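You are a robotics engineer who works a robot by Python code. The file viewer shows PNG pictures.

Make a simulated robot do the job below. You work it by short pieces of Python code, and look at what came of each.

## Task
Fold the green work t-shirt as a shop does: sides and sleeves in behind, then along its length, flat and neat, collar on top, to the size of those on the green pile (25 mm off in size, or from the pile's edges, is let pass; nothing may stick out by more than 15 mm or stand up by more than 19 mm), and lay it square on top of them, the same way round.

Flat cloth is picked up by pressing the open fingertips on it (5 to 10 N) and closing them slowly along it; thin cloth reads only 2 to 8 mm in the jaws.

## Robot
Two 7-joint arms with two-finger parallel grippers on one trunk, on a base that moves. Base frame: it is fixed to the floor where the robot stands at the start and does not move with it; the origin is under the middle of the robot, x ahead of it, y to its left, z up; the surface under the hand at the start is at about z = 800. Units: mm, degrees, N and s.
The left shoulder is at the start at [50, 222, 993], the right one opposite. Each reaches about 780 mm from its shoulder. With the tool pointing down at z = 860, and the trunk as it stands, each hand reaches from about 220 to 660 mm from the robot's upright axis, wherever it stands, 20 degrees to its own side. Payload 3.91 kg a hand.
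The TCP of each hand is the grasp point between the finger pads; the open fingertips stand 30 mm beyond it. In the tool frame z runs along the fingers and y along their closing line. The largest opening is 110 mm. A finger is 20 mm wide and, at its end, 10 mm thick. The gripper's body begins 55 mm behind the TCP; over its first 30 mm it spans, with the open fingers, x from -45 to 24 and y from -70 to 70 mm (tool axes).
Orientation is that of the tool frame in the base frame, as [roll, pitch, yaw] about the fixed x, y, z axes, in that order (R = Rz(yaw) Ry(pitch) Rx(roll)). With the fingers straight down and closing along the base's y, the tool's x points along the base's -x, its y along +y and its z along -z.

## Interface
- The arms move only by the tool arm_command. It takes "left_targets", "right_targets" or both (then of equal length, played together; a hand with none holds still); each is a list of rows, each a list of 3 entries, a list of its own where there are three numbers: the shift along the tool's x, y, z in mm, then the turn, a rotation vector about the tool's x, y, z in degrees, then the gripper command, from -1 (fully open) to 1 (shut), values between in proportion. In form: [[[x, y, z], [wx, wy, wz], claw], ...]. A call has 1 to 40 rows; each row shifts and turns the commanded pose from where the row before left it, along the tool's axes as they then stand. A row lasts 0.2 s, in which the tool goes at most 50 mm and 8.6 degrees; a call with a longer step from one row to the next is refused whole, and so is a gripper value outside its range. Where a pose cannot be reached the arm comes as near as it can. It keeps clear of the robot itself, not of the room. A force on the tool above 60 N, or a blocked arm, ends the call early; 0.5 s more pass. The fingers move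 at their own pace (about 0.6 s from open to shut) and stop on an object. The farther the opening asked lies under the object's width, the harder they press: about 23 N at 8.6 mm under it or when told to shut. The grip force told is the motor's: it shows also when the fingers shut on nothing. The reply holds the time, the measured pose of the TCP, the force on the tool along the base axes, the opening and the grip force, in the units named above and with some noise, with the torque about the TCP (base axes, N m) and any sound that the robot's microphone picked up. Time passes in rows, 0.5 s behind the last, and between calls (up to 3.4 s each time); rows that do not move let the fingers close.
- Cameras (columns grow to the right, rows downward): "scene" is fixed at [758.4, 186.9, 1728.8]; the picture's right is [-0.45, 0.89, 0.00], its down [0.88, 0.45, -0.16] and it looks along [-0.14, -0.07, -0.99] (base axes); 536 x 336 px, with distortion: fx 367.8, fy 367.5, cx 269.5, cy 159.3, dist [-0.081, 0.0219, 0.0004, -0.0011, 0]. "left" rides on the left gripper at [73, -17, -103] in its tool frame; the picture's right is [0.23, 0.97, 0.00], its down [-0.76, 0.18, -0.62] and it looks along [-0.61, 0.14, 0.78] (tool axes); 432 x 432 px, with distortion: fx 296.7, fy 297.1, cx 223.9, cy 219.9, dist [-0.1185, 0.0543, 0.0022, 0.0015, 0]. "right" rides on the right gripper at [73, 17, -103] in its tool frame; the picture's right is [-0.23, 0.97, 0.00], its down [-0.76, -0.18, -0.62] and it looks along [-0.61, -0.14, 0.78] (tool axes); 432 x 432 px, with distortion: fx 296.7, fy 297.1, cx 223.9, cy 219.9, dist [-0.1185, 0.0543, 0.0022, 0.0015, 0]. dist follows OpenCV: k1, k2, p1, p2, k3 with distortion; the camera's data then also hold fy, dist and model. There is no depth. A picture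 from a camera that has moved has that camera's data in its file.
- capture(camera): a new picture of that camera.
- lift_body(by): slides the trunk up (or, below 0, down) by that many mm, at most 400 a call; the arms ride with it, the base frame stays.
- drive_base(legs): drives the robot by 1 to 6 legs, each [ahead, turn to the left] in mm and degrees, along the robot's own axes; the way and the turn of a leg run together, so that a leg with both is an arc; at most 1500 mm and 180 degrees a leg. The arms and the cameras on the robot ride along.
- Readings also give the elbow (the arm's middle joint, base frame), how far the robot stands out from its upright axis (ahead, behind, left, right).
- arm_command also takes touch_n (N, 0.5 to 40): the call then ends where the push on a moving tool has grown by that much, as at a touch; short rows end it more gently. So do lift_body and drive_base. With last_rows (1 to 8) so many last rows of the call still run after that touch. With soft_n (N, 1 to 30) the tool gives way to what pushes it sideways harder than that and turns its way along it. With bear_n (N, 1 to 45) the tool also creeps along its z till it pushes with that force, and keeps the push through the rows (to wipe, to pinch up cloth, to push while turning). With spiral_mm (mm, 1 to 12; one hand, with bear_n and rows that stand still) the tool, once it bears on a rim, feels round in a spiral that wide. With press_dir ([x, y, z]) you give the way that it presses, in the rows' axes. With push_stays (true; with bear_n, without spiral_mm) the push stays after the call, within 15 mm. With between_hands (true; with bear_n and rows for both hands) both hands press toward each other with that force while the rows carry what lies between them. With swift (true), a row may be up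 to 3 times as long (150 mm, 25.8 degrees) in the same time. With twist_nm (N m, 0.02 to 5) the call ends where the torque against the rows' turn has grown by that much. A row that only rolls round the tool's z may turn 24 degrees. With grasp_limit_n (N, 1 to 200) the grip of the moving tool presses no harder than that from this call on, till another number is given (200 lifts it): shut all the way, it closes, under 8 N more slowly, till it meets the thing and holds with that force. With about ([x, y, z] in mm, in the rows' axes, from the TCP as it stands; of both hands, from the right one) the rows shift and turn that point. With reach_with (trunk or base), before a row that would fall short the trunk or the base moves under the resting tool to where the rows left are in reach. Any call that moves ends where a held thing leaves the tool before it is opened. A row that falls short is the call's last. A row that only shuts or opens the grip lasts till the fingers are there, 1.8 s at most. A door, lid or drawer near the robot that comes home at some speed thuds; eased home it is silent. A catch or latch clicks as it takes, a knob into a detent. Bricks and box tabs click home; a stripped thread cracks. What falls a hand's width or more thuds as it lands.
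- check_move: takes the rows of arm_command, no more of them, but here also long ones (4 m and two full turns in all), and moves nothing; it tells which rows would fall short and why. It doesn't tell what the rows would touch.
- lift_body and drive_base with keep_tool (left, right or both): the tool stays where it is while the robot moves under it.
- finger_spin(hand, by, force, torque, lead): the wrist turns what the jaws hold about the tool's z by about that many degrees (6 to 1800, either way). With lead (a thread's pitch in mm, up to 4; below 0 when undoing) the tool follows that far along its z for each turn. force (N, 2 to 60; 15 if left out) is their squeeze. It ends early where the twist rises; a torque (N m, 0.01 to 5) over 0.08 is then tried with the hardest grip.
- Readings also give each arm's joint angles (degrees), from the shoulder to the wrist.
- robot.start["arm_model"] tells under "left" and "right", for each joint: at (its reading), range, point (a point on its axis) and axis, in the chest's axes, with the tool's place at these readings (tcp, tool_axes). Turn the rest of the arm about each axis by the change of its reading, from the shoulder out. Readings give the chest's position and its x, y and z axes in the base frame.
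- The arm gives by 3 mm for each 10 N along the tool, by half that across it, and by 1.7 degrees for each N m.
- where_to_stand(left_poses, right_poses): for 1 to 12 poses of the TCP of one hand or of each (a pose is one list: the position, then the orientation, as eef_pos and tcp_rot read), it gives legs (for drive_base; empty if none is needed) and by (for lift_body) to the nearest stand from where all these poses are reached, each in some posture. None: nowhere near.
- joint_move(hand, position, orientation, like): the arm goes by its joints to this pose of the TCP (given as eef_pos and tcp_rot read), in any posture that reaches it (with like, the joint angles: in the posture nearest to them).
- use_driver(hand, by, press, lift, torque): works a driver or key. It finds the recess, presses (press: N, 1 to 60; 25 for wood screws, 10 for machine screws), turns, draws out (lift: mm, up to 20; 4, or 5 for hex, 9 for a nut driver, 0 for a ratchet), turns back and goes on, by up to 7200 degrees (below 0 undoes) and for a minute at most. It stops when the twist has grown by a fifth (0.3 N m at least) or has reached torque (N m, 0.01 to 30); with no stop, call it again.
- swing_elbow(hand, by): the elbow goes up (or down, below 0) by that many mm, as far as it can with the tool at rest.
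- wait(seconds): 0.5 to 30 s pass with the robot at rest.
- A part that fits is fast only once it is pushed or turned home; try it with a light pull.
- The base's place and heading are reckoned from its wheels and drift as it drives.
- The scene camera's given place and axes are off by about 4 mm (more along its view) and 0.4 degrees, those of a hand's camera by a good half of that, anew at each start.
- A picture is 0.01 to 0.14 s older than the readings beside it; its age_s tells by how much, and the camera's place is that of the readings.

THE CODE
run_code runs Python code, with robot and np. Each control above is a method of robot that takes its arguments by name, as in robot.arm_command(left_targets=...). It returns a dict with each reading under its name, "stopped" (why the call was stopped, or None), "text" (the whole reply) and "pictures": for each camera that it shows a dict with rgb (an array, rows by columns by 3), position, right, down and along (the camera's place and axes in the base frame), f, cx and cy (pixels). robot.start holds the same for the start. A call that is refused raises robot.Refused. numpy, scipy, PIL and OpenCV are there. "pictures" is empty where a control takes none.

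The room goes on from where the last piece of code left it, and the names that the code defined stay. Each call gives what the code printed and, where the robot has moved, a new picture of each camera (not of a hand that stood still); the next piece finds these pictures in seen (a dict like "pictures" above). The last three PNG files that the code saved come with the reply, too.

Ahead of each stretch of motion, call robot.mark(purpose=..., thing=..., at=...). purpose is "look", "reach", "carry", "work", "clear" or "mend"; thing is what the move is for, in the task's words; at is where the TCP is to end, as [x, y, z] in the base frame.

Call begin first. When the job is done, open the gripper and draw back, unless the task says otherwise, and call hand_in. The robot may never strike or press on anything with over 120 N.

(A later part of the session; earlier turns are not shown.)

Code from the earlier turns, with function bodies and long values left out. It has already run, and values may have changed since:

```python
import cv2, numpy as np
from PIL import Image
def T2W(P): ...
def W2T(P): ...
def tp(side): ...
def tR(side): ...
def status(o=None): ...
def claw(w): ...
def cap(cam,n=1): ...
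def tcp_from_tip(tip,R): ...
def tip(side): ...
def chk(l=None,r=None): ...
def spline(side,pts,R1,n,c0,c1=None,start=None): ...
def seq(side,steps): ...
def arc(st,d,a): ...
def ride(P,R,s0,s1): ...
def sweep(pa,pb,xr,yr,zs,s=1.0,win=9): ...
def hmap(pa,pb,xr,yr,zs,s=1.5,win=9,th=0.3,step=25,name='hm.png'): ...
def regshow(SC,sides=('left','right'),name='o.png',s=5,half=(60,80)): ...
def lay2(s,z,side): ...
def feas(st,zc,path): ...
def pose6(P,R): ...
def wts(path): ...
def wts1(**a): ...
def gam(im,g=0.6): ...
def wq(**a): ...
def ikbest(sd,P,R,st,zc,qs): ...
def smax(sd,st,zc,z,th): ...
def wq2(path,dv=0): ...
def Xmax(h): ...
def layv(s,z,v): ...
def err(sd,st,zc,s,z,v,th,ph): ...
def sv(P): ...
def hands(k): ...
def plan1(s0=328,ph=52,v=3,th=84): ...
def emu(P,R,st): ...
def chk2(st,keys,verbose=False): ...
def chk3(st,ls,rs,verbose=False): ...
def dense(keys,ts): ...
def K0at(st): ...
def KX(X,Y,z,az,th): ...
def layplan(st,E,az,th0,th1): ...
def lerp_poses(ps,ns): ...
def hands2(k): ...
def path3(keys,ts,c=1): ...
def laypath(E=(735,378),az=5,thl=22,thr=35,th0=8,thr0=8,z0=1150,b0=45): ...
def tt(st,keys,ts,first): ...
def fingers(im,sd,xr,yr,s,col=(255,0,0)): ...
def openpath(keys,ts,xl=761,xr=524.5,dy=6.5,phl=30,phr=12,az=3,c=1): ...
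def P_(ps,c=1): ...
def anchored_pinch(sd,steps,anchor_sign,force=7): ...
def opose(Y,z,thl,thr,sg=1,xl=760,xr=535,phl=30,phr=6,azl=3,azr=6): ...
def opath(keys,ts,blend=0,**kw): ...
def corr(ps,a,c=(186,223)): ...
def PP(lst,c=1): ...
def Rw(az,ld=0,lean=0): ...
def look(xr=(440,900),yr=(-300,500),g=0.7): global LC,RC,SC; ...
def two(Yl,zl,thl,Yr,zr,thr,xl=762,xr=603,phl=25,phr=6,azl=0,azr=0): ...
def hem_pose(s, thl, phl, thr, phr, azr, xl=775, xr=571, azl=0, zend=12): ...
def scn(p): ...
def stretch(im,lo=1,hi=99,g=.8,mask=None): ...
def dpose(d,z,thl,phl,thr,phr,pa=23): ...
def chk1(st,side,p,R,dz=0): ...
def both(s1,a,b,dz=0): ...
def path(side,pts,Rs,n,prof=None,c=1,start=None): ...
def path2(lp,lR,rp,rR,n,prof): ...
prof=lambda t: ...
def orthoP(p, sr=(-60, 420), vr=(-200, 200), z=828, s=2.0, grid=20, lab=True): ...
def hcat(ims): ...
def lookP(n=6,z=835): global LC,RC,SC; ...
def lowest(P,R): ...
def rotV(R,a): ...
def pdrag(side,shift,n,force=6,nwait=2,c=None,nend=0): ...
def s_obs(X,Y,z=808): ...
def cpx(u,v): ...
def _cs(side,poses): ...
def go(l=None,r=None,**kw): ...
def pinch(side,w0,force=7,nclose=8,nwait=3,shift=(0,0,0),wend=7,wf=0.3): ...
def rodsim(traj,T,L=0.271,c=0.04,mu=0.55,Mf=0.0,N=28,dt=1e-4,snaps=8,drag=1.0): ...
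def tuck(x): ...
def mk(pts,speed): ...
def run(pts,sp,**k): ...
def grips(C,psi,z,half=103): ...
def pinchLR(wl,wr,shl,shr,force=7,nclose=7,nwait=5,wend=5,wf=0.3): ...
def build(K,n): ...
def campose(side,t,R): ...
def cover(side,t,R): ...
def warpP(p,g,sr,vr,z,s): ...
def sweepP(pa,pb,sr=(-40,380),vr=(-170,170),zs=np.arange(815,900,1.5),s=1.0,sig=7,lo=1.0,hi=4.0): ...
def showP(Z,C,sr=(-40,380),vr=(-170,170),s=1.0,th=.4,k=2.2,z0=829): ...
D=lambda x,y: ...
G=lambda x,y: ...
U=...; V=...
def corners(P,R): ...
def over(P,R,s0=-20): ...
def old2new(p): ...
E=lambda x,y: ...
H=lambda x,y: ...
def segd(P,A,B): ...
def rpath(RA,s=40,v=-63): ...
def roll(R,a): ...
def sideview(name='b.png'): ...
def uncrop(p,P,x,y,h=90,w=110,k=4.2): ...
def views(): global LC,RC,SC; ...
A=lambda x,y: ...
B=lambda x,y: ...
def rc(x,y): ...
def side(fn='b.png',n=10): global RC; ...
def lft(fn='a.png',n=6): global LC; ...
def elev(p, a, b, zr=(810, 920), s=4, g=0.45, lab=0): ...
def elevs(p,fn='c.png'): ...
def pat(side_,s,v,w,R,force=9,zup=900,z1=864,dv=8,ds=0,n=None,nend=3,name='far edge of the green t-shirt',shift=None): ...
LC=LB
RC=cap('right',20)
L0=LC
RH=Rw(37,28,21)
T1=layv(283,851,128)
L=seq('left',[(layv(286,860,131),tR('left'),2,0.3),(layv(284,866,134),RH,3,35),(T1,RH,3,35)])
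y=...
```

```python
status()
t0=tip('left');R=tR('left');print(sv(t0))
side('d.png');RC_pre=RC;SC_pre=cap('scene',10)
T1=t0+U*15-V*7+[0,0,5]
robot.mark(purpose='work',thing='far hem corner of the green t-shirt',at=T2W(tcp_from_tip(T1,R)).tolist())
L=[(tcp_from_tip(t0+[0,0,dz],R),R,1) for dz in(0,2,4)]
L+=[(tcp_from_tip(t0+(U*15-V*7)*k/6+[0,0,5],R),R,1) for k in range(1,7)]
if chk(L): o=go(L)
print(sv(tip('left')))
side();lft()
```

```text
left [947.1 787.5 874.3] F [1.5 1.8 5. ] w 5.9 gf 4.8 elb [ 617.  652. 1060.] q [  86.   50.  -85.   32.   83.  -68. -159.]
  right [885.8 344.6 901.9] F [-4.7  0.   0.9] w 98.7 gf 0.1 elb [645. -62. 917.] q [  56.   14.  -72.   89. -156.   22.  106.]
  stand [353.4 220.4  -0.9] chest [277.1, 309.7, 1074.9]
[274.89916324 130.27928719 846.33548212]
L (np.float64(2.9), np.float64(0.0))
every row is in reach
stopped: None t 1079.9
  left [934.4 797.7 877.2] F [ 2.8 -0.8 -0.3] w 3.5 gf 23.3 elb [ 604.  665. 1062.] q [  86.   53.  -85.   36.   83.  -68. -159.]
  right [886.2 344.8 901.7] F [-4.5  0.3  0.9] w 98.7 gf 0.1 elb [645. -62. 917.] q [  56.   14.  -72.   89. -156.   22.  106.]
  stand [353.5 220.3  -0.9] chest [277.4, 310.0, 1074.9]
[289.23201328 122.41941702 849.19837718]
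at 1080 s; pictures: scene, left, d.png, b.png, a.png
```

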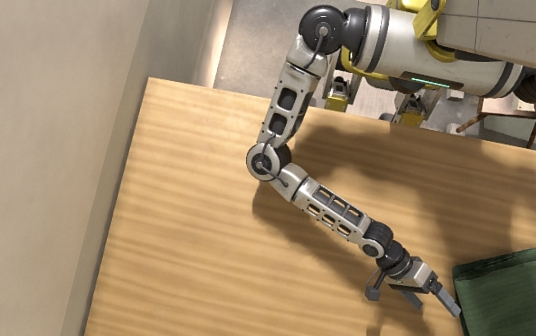

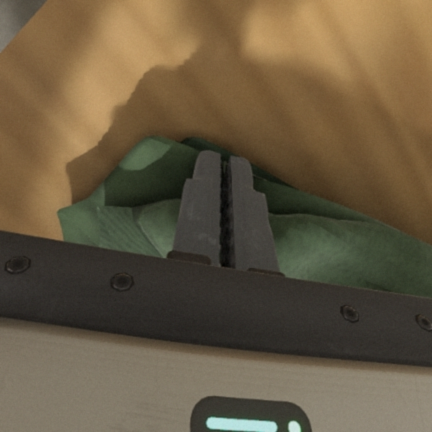

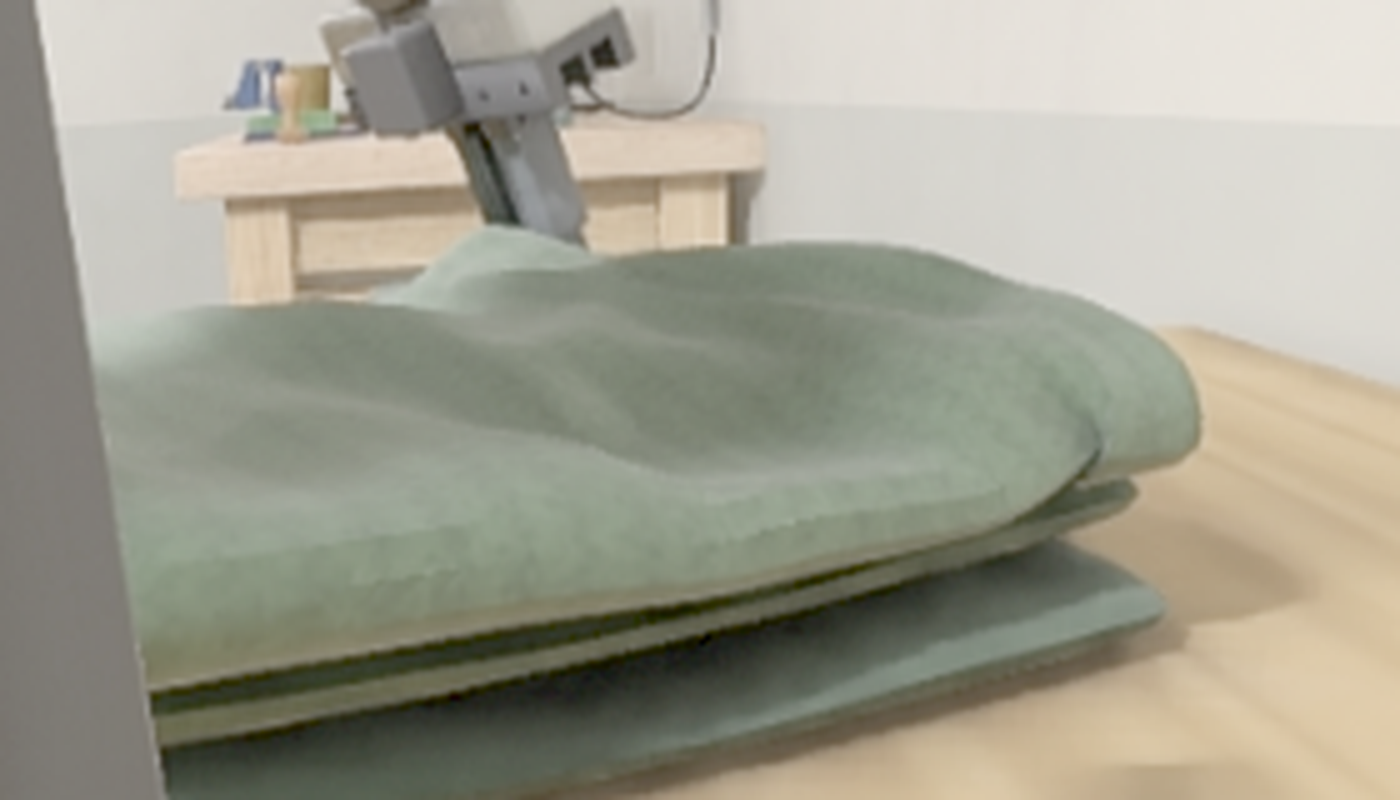

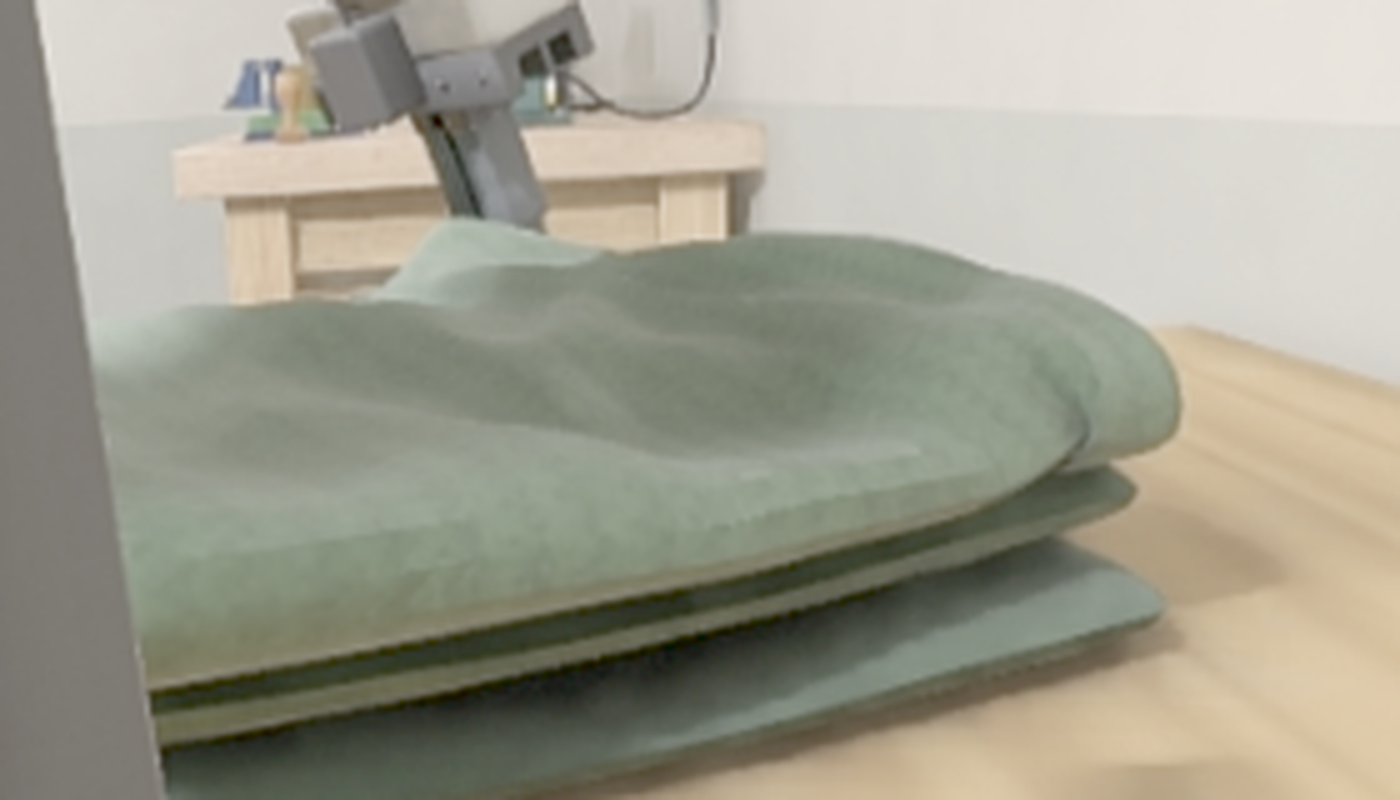

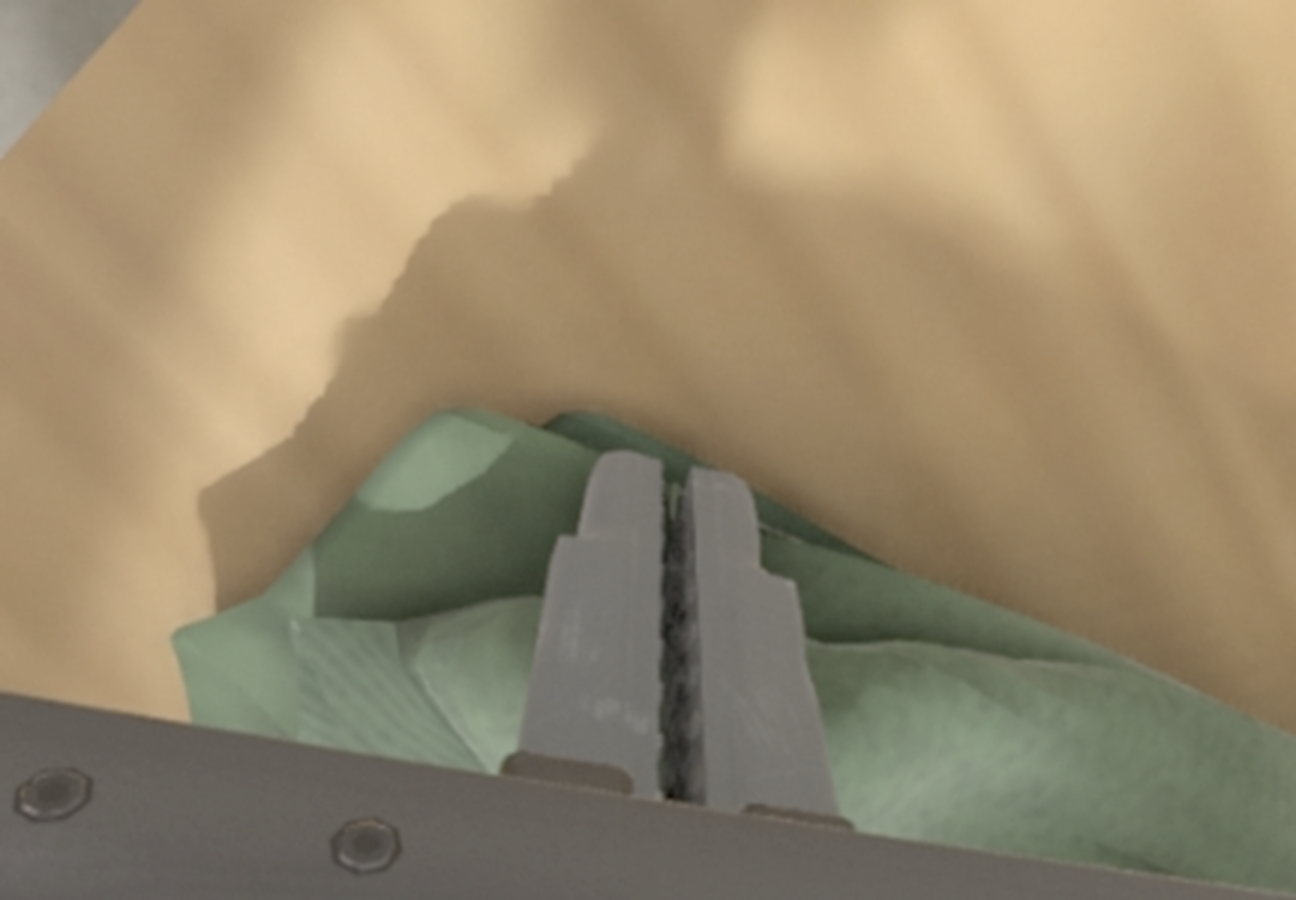

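```python
t0=tip('left');R=tR('left')
L=[(tcp_from_tip(t0+(U*9-V*1)*k/4+[0,0,1],R),R,1) for k in range(1,5)]
if chk(L): o=go(L)
print(sv(tip('left')))
side();lft();SC=cap('scene',10)
Image.fromarray(hcat([gam(orthoP(scn(SC),sr=(-60,200),vr=(-180,60),z=850,s=3),.55),gam(orthoP(LC,sr=(200,380),vr=(40,170),z=845,s=4.5,grid=10),.6)])).save('c.png')
```

```text
L (np.float64(2.5), np.float64(0.0))
every row is in reach
stopped: None t 1081.5
  left [929.7 805.3 878. ] F [ 1.7 -0.7 -1. ] w 3.5 gf 22.8 elb [ 601.  668. 1062.] q [  86.   54.  -84.   35.   83.  -68. -160.]
  right [886.2 344.9 901.6] F [-4.6  0.2  0.9] w 98.7 gf 0.1 elb [645. -62. 917.] q [  56.   14.  -72.   89. -156.   22.  106.]
  stand [353.5 220.3  -0.9] chest [277.5, 310.0, 1074.9]
[298.05469187 121.10779875 849.99837718]
at 1082 s; pictures: scene, left, b.png, a.png, c.png
```

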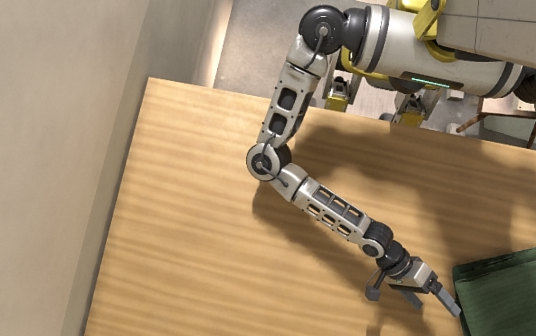

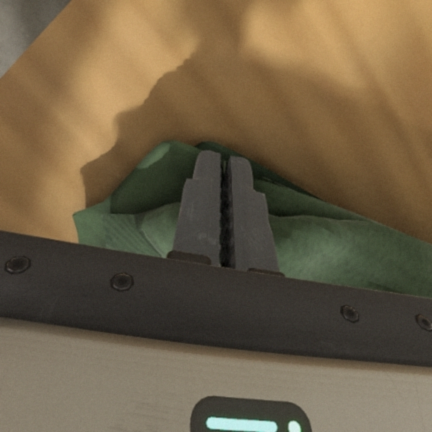

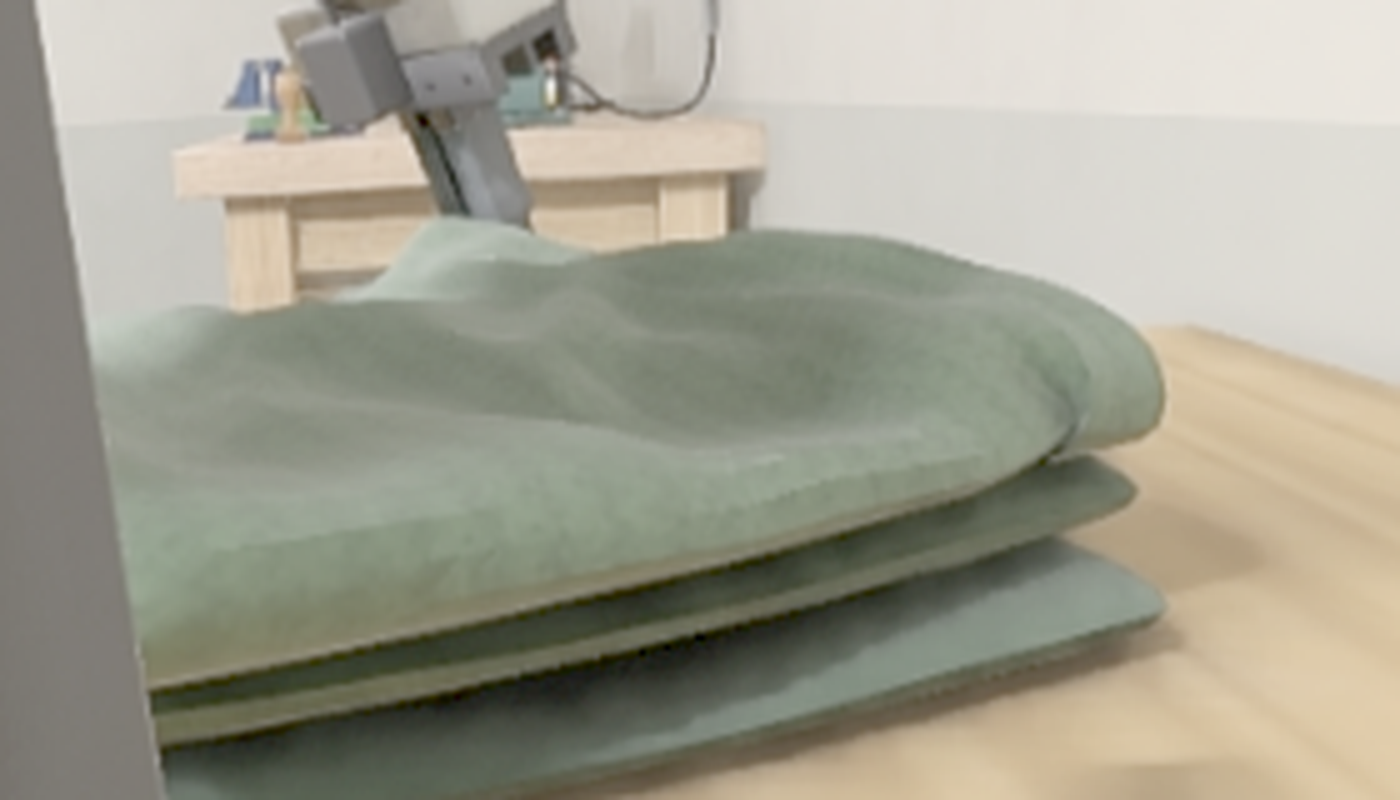

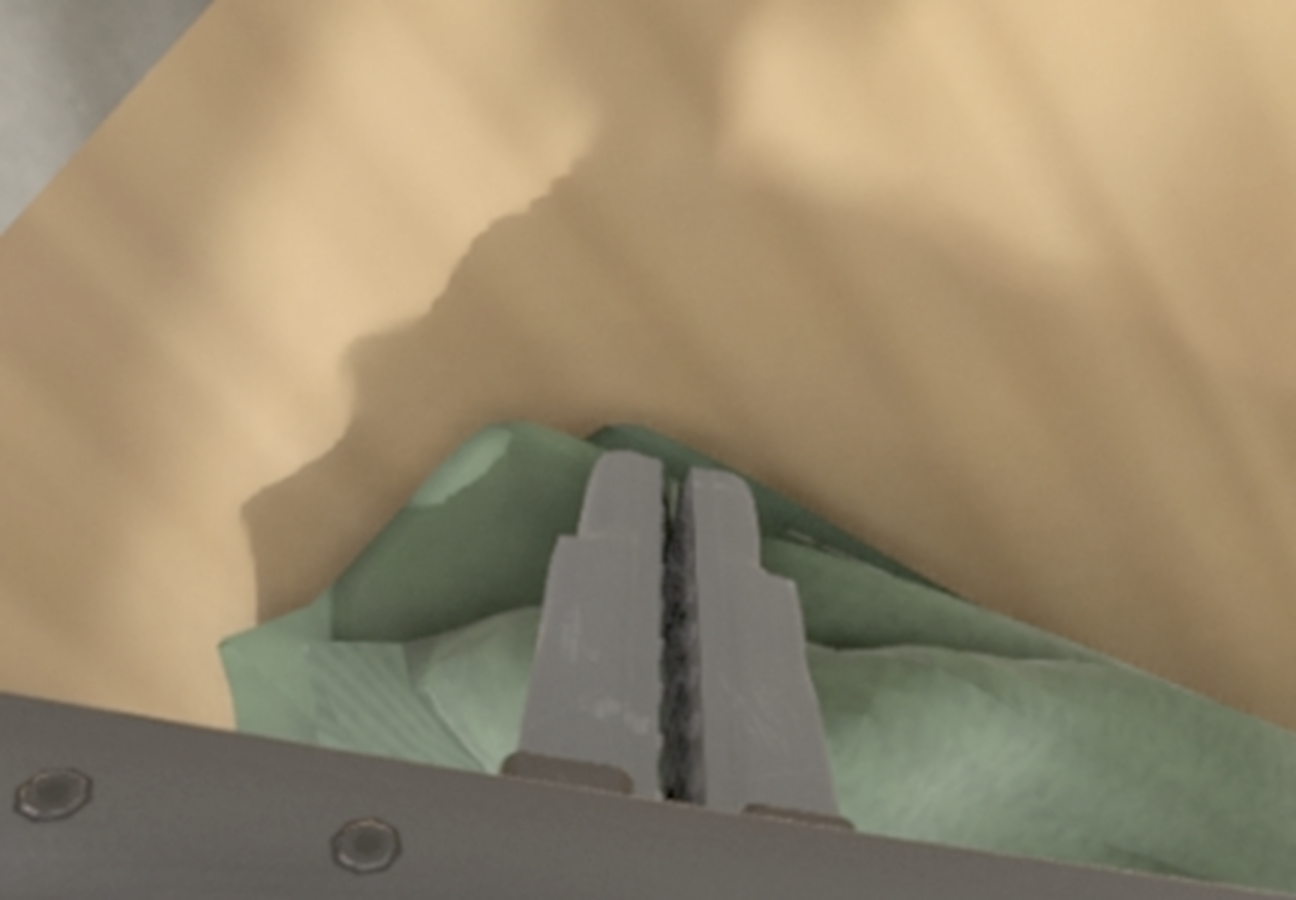

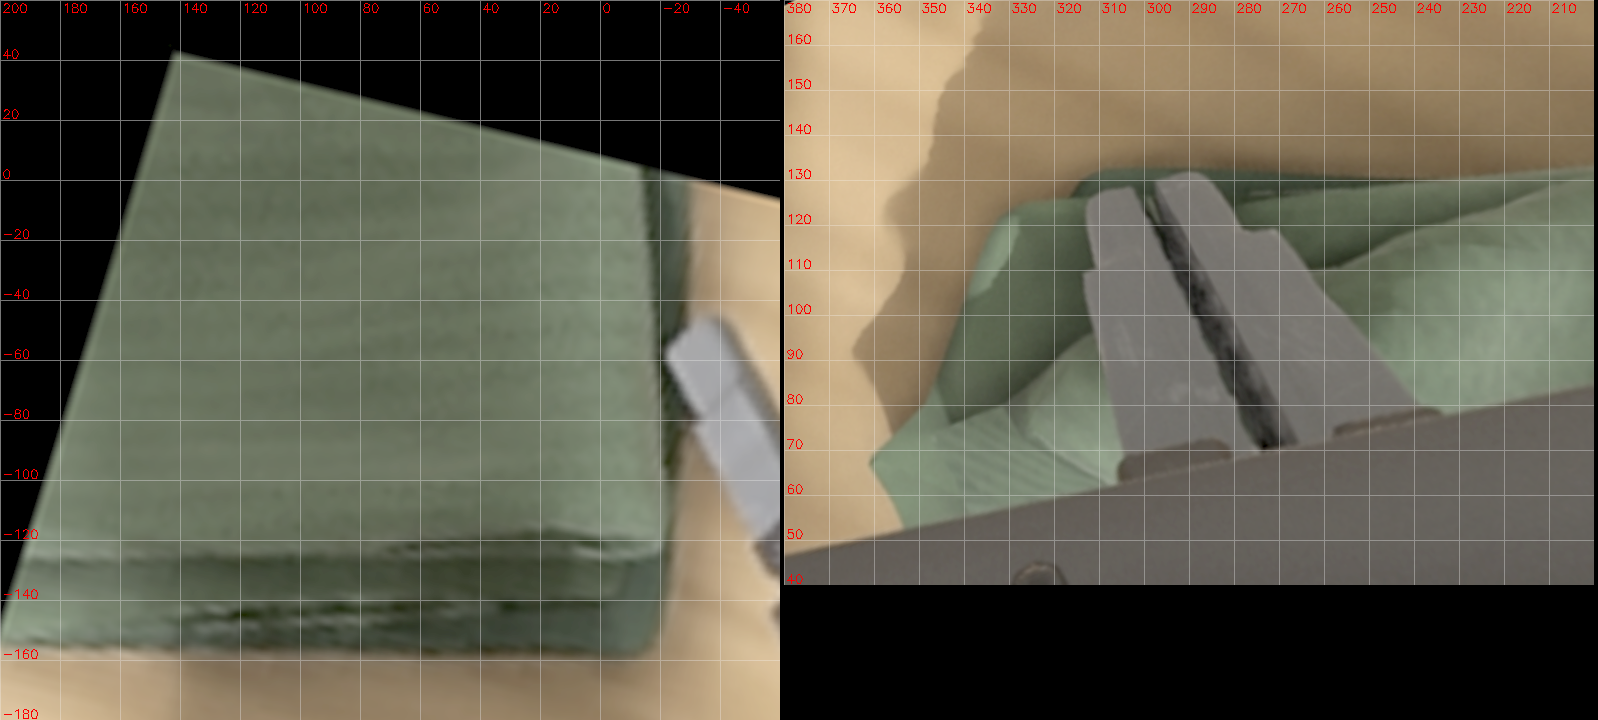

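```python
t0=tip('left');R=tR('left')
RH=Rw(40,35,22);T1=layv(292,905,92)
robot.mark(purpose='clear',thing='far hem corner of the green t-shirt',at=T2W(tcp_from_tip(T1,RH)).tolist())
y=R[:,1].copy();y[2]=0;y/=np.linalg.norm(y)
if y@U<0: y=-y
L=seq('left',[(t0+y*4+[0,0,-0.5],R,2,16),(t0+y*8+[0,0,-0.5],R,2,26),(t0+y*8+V*4+[0,0,10],R,1,27)])
L+=spline('left',[layv(302,885,118),T1],RH,6,claw(27),claw(30),start=(t0+y*8+V*4+[0,0,10],R))
if chk(L): o=go(L)
side();lft(n=10)
Image.fromarray(gam(orthoP(LC,sr=(140,380),vr=(10,170),z=855,s=5.5,grid=10),.6)).save('c.png')
```

```text
L (np.float64(11.5), np.float64(0.74))
every row is in reach
stopped: None t 1084.7
  left [905.4 786.9 933. ] F [ 3.   0.2 -1.5] w 29.2 gf 0.1 elb [ 564.  695. 1081.] q [  92.   63.  -85.   56.   76.  -76. -146.]
  right [886.2 344.9 901.7] F [-4.7  0.   1. ] w 98.7 gf 0.1 elb [645. -62. 917.] q [  56.   14.  -72.   89. -156.   22.  106.]
  stand [353.4 220.4  -0.9] chest [277.5, 310.1, 1074.9]
at 1085 s; pictures: scene, left, b.png, a.png, c.png
```

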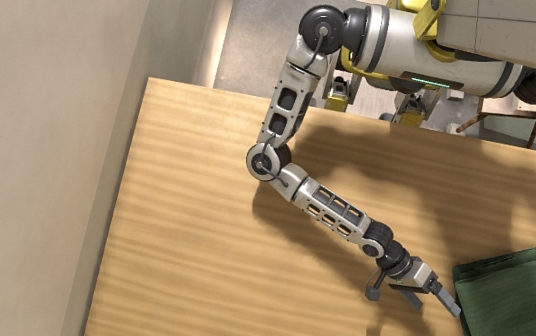

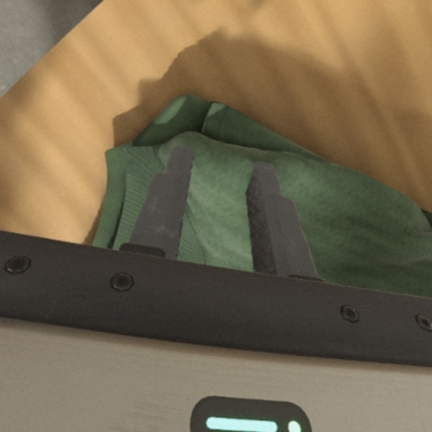

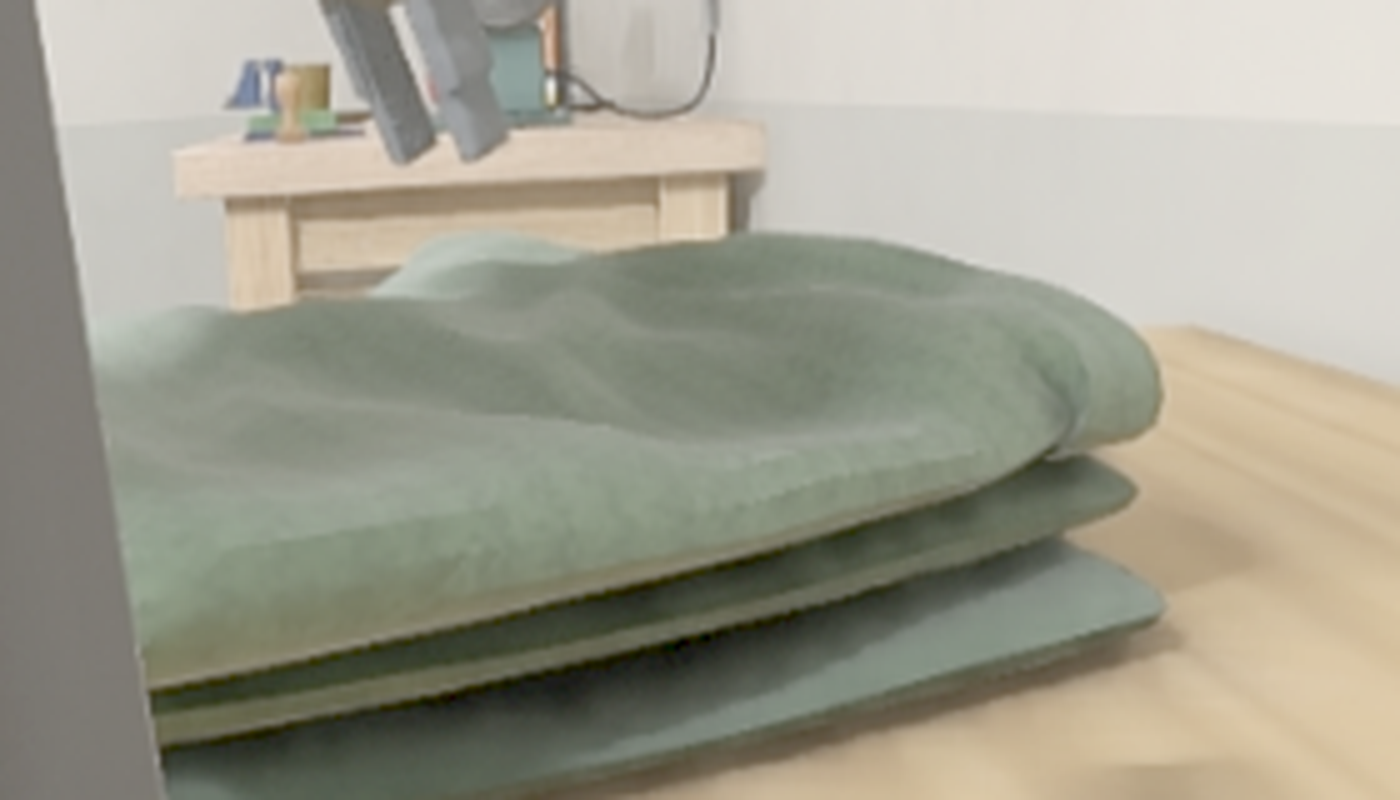

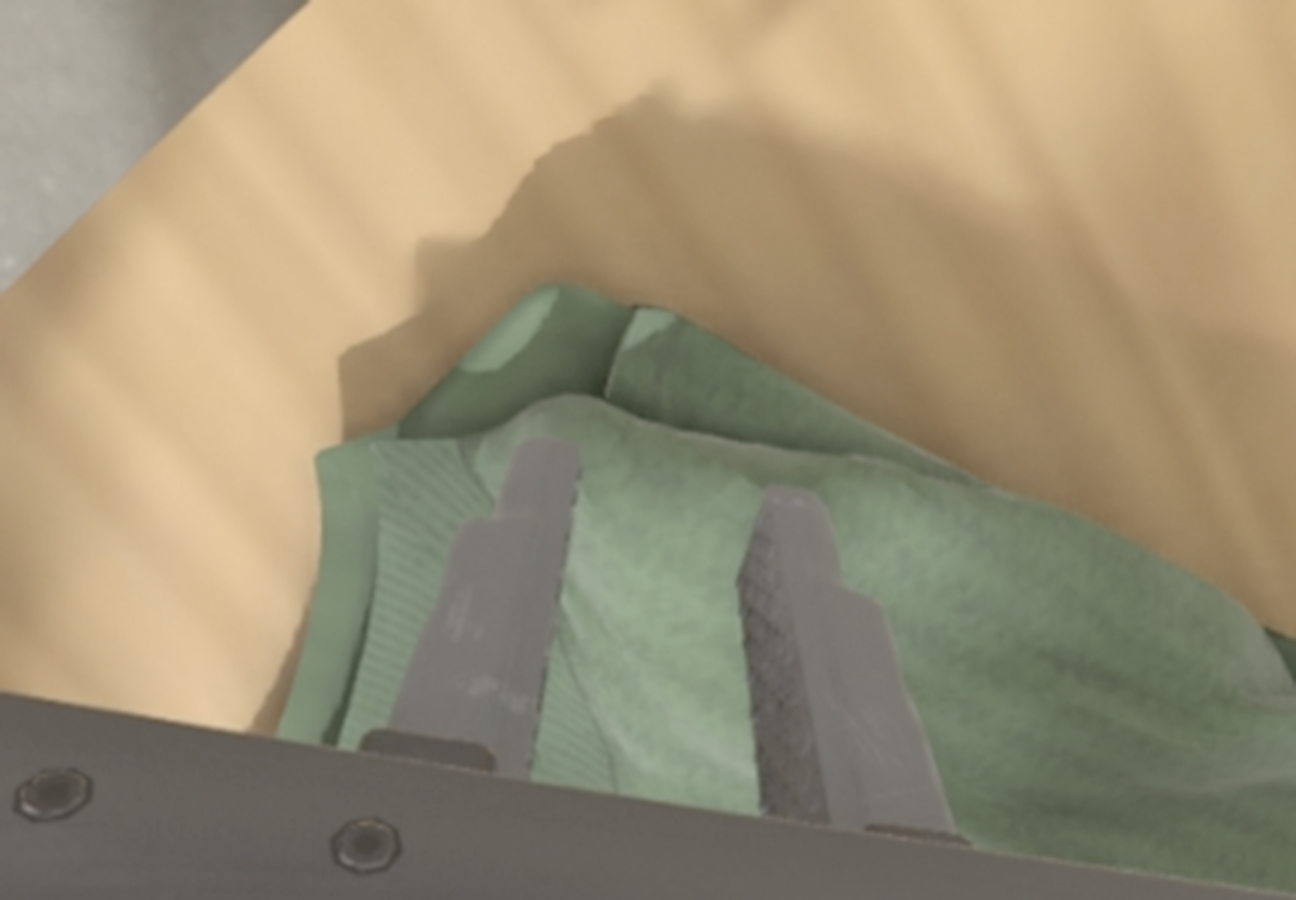

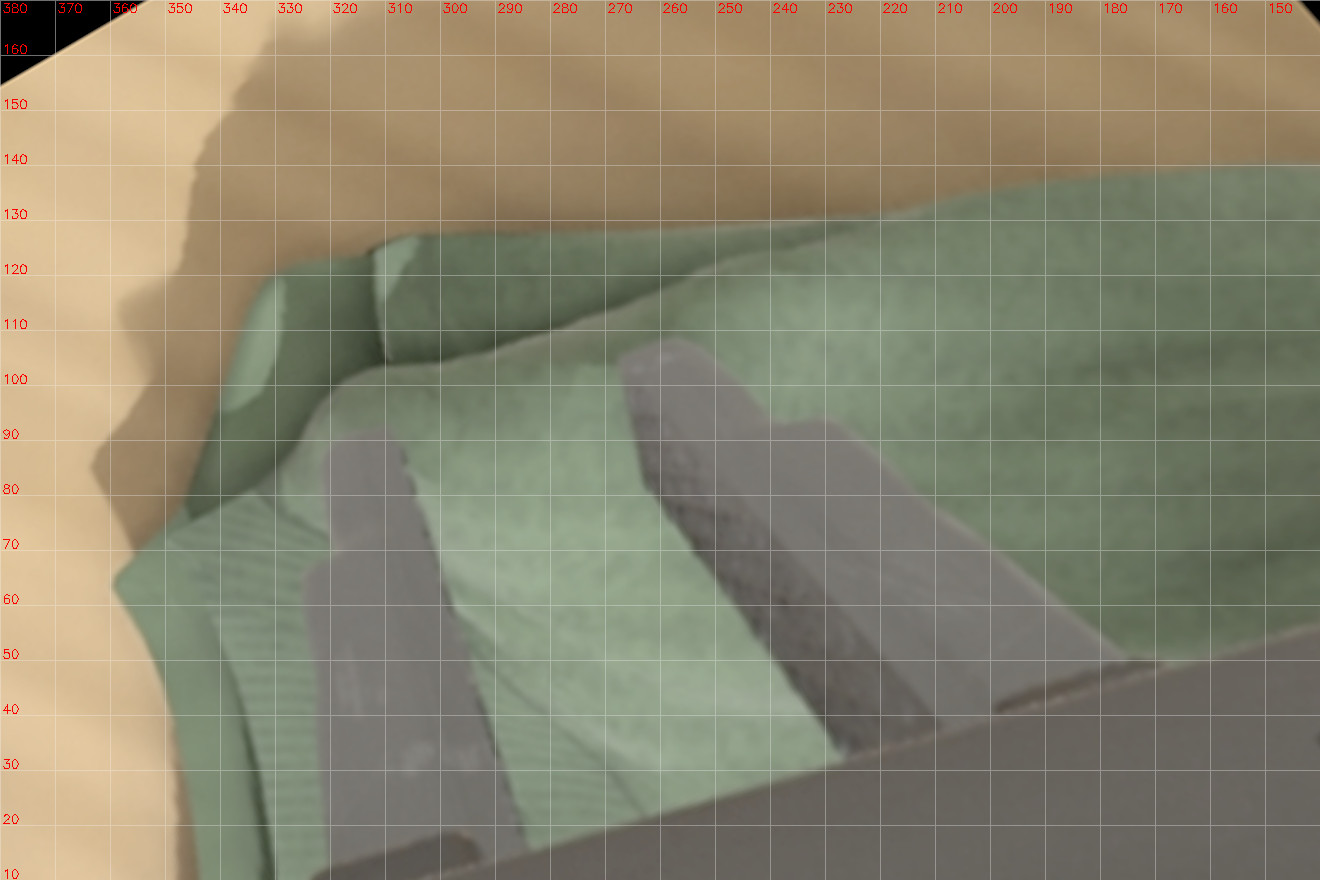

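```python
RH=Rw(36,36,20)
robot.mark(purpose='work',thing='far shoulder of the green t-shirt',at=T2W(tcp_from_tip(layv(278,852,106),RH)).tolist())
L=spline('left',[layv(281,882,97),layv(278,862,106)],RH,6,claw(29),claw(30))
if chk(L):
    o=go(L);o=pdrag('left',np.zeros(3),2,force=12,nwait=4,c=claw(30),nend=4);print(sv(tip('left')))
side();lft()
```

```text
L (np.float64(9.4), np.float64(0.87))
every row is in reach
stopped: None t 1086.4
  left [925.  779.5 890. ] F [ 1.2 -1.6 -1.7] w 29.2 gf 0.0 elb [ 592.  676. 1067.] q [  87.   56.  -85.   46.   78.  -73. -152.]
  right [886.  344.9 901.7] F [-4.   0.6  0.2] w 98.7 gf 0.0 elb [645. -62. 917.] q [  56.   14.  -72.   89. -156.   22.  106.]
  stand [353.4 220.4  -0.9] chest [277.4, 310.0, 1074.9]
stopped: None t 1088.5
  left [924.7 779.8 878.5] F [-0.3  0.4 11.5] w 29.2 gf 0.1 elb [ 591.  676. 1061.] q [  85.   56.  -84.   46.   78.  -71. -152.]
  right [885.4 344.3 902.3] F [-3.2  1.9  0.7] w 98.7 gf 0.1 elb [645. -62. 917.] q [  56.   14.  -72.   89. -156.   22.  106.]
  stand [353.5 220.3  -0.9] chest [276.7, 309.1, 1074.9]
[278.11936839 105.9447349  850.38154032]
at 1089 s; pictures: scene, left, b.png, a.png
```

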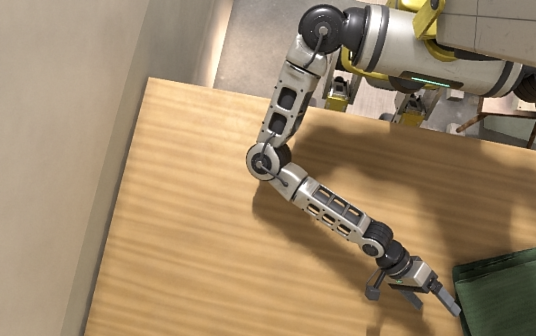

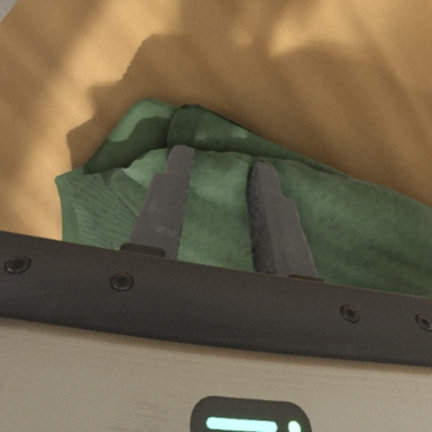

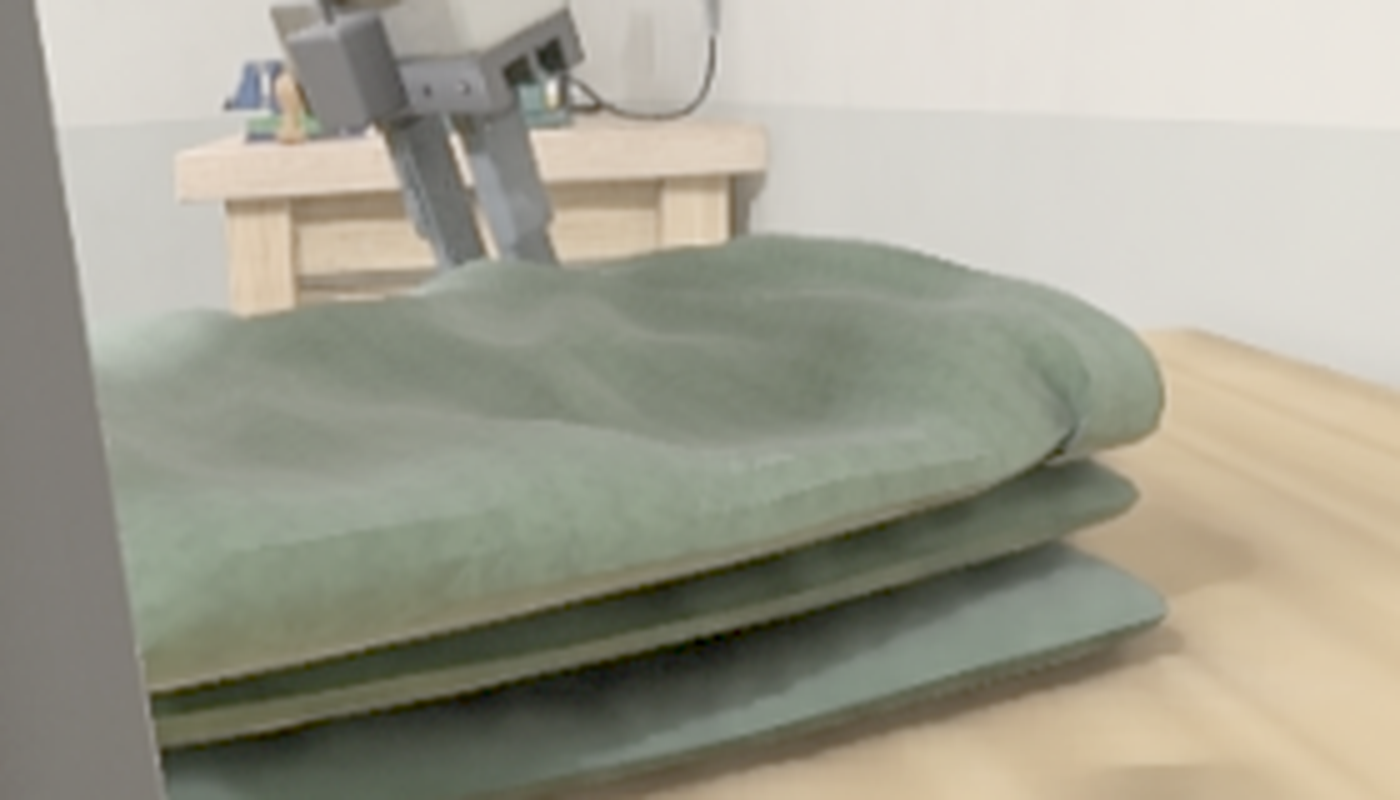

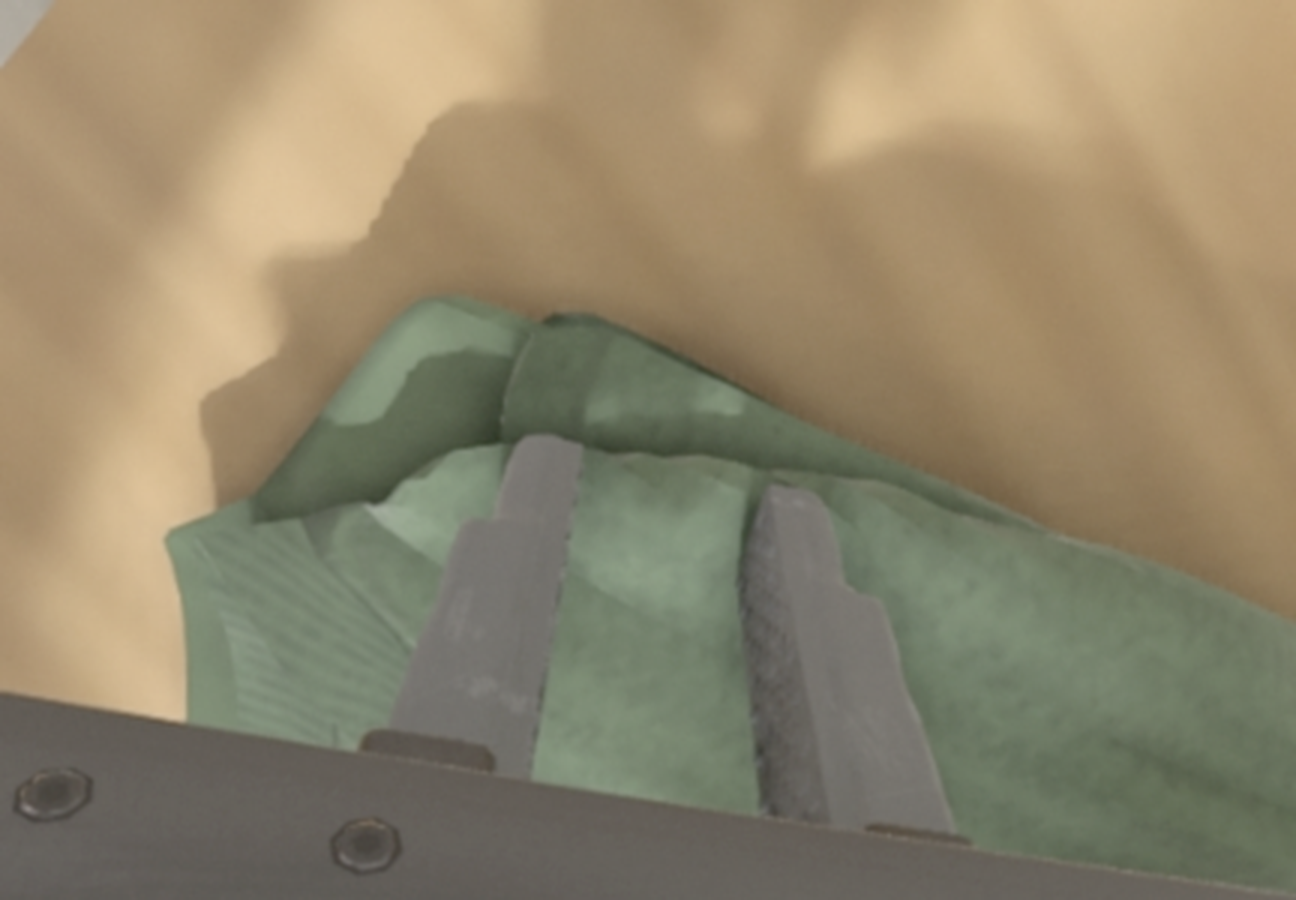

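```python
RN=Rw(113,23,22);T1=layv(250,905,-130)
robot.mark(purpose='reach',thing='near edge of the green t-shirt',at=T2W(tcp_from_tip(T1,RN)).tolist())
L=spline('left',[layv(277,890,95),layv(262,925,-20),T1],RN,18,claw(30),claw(44))
if chk(L): o=go(L)
side();lft(n=12);LN=LC;print(sv(W2T(LC['position'])))
Image.fromarray(gam(orthoP(LC,sr=(140,380),vr=(-190,-20),z=850,s=5.5,grid=10),.7)).save('c.png')
```

```text
L (np.float64(20.9), np.float64(5.18))
every row is in reach
stopped: None t 1092.8
  left [717.3 662.8 926.7] F [-0.1 -1.3  0. ] w 44.5 gf 0.0 elb [ 384.  739. 1082.] q [ 84.  99. -78. 123.  78. -80. -41.]
  right [886.2 344.9 901.6] F [-3.6  0.5  0.8] w 98.7 gf 0.1 elb [645. -62. 917.] q [  56.   14.  -72.   89. -156.   22.  106.]
  stand [353.4 220.4  -0.9] chest [277.5, 310.1, 1074.9]
[ 321.79321579 -194.83019366 1017.3       ]
at 1093 s; pictures: scene, left, b.png, a.png, c.png
```

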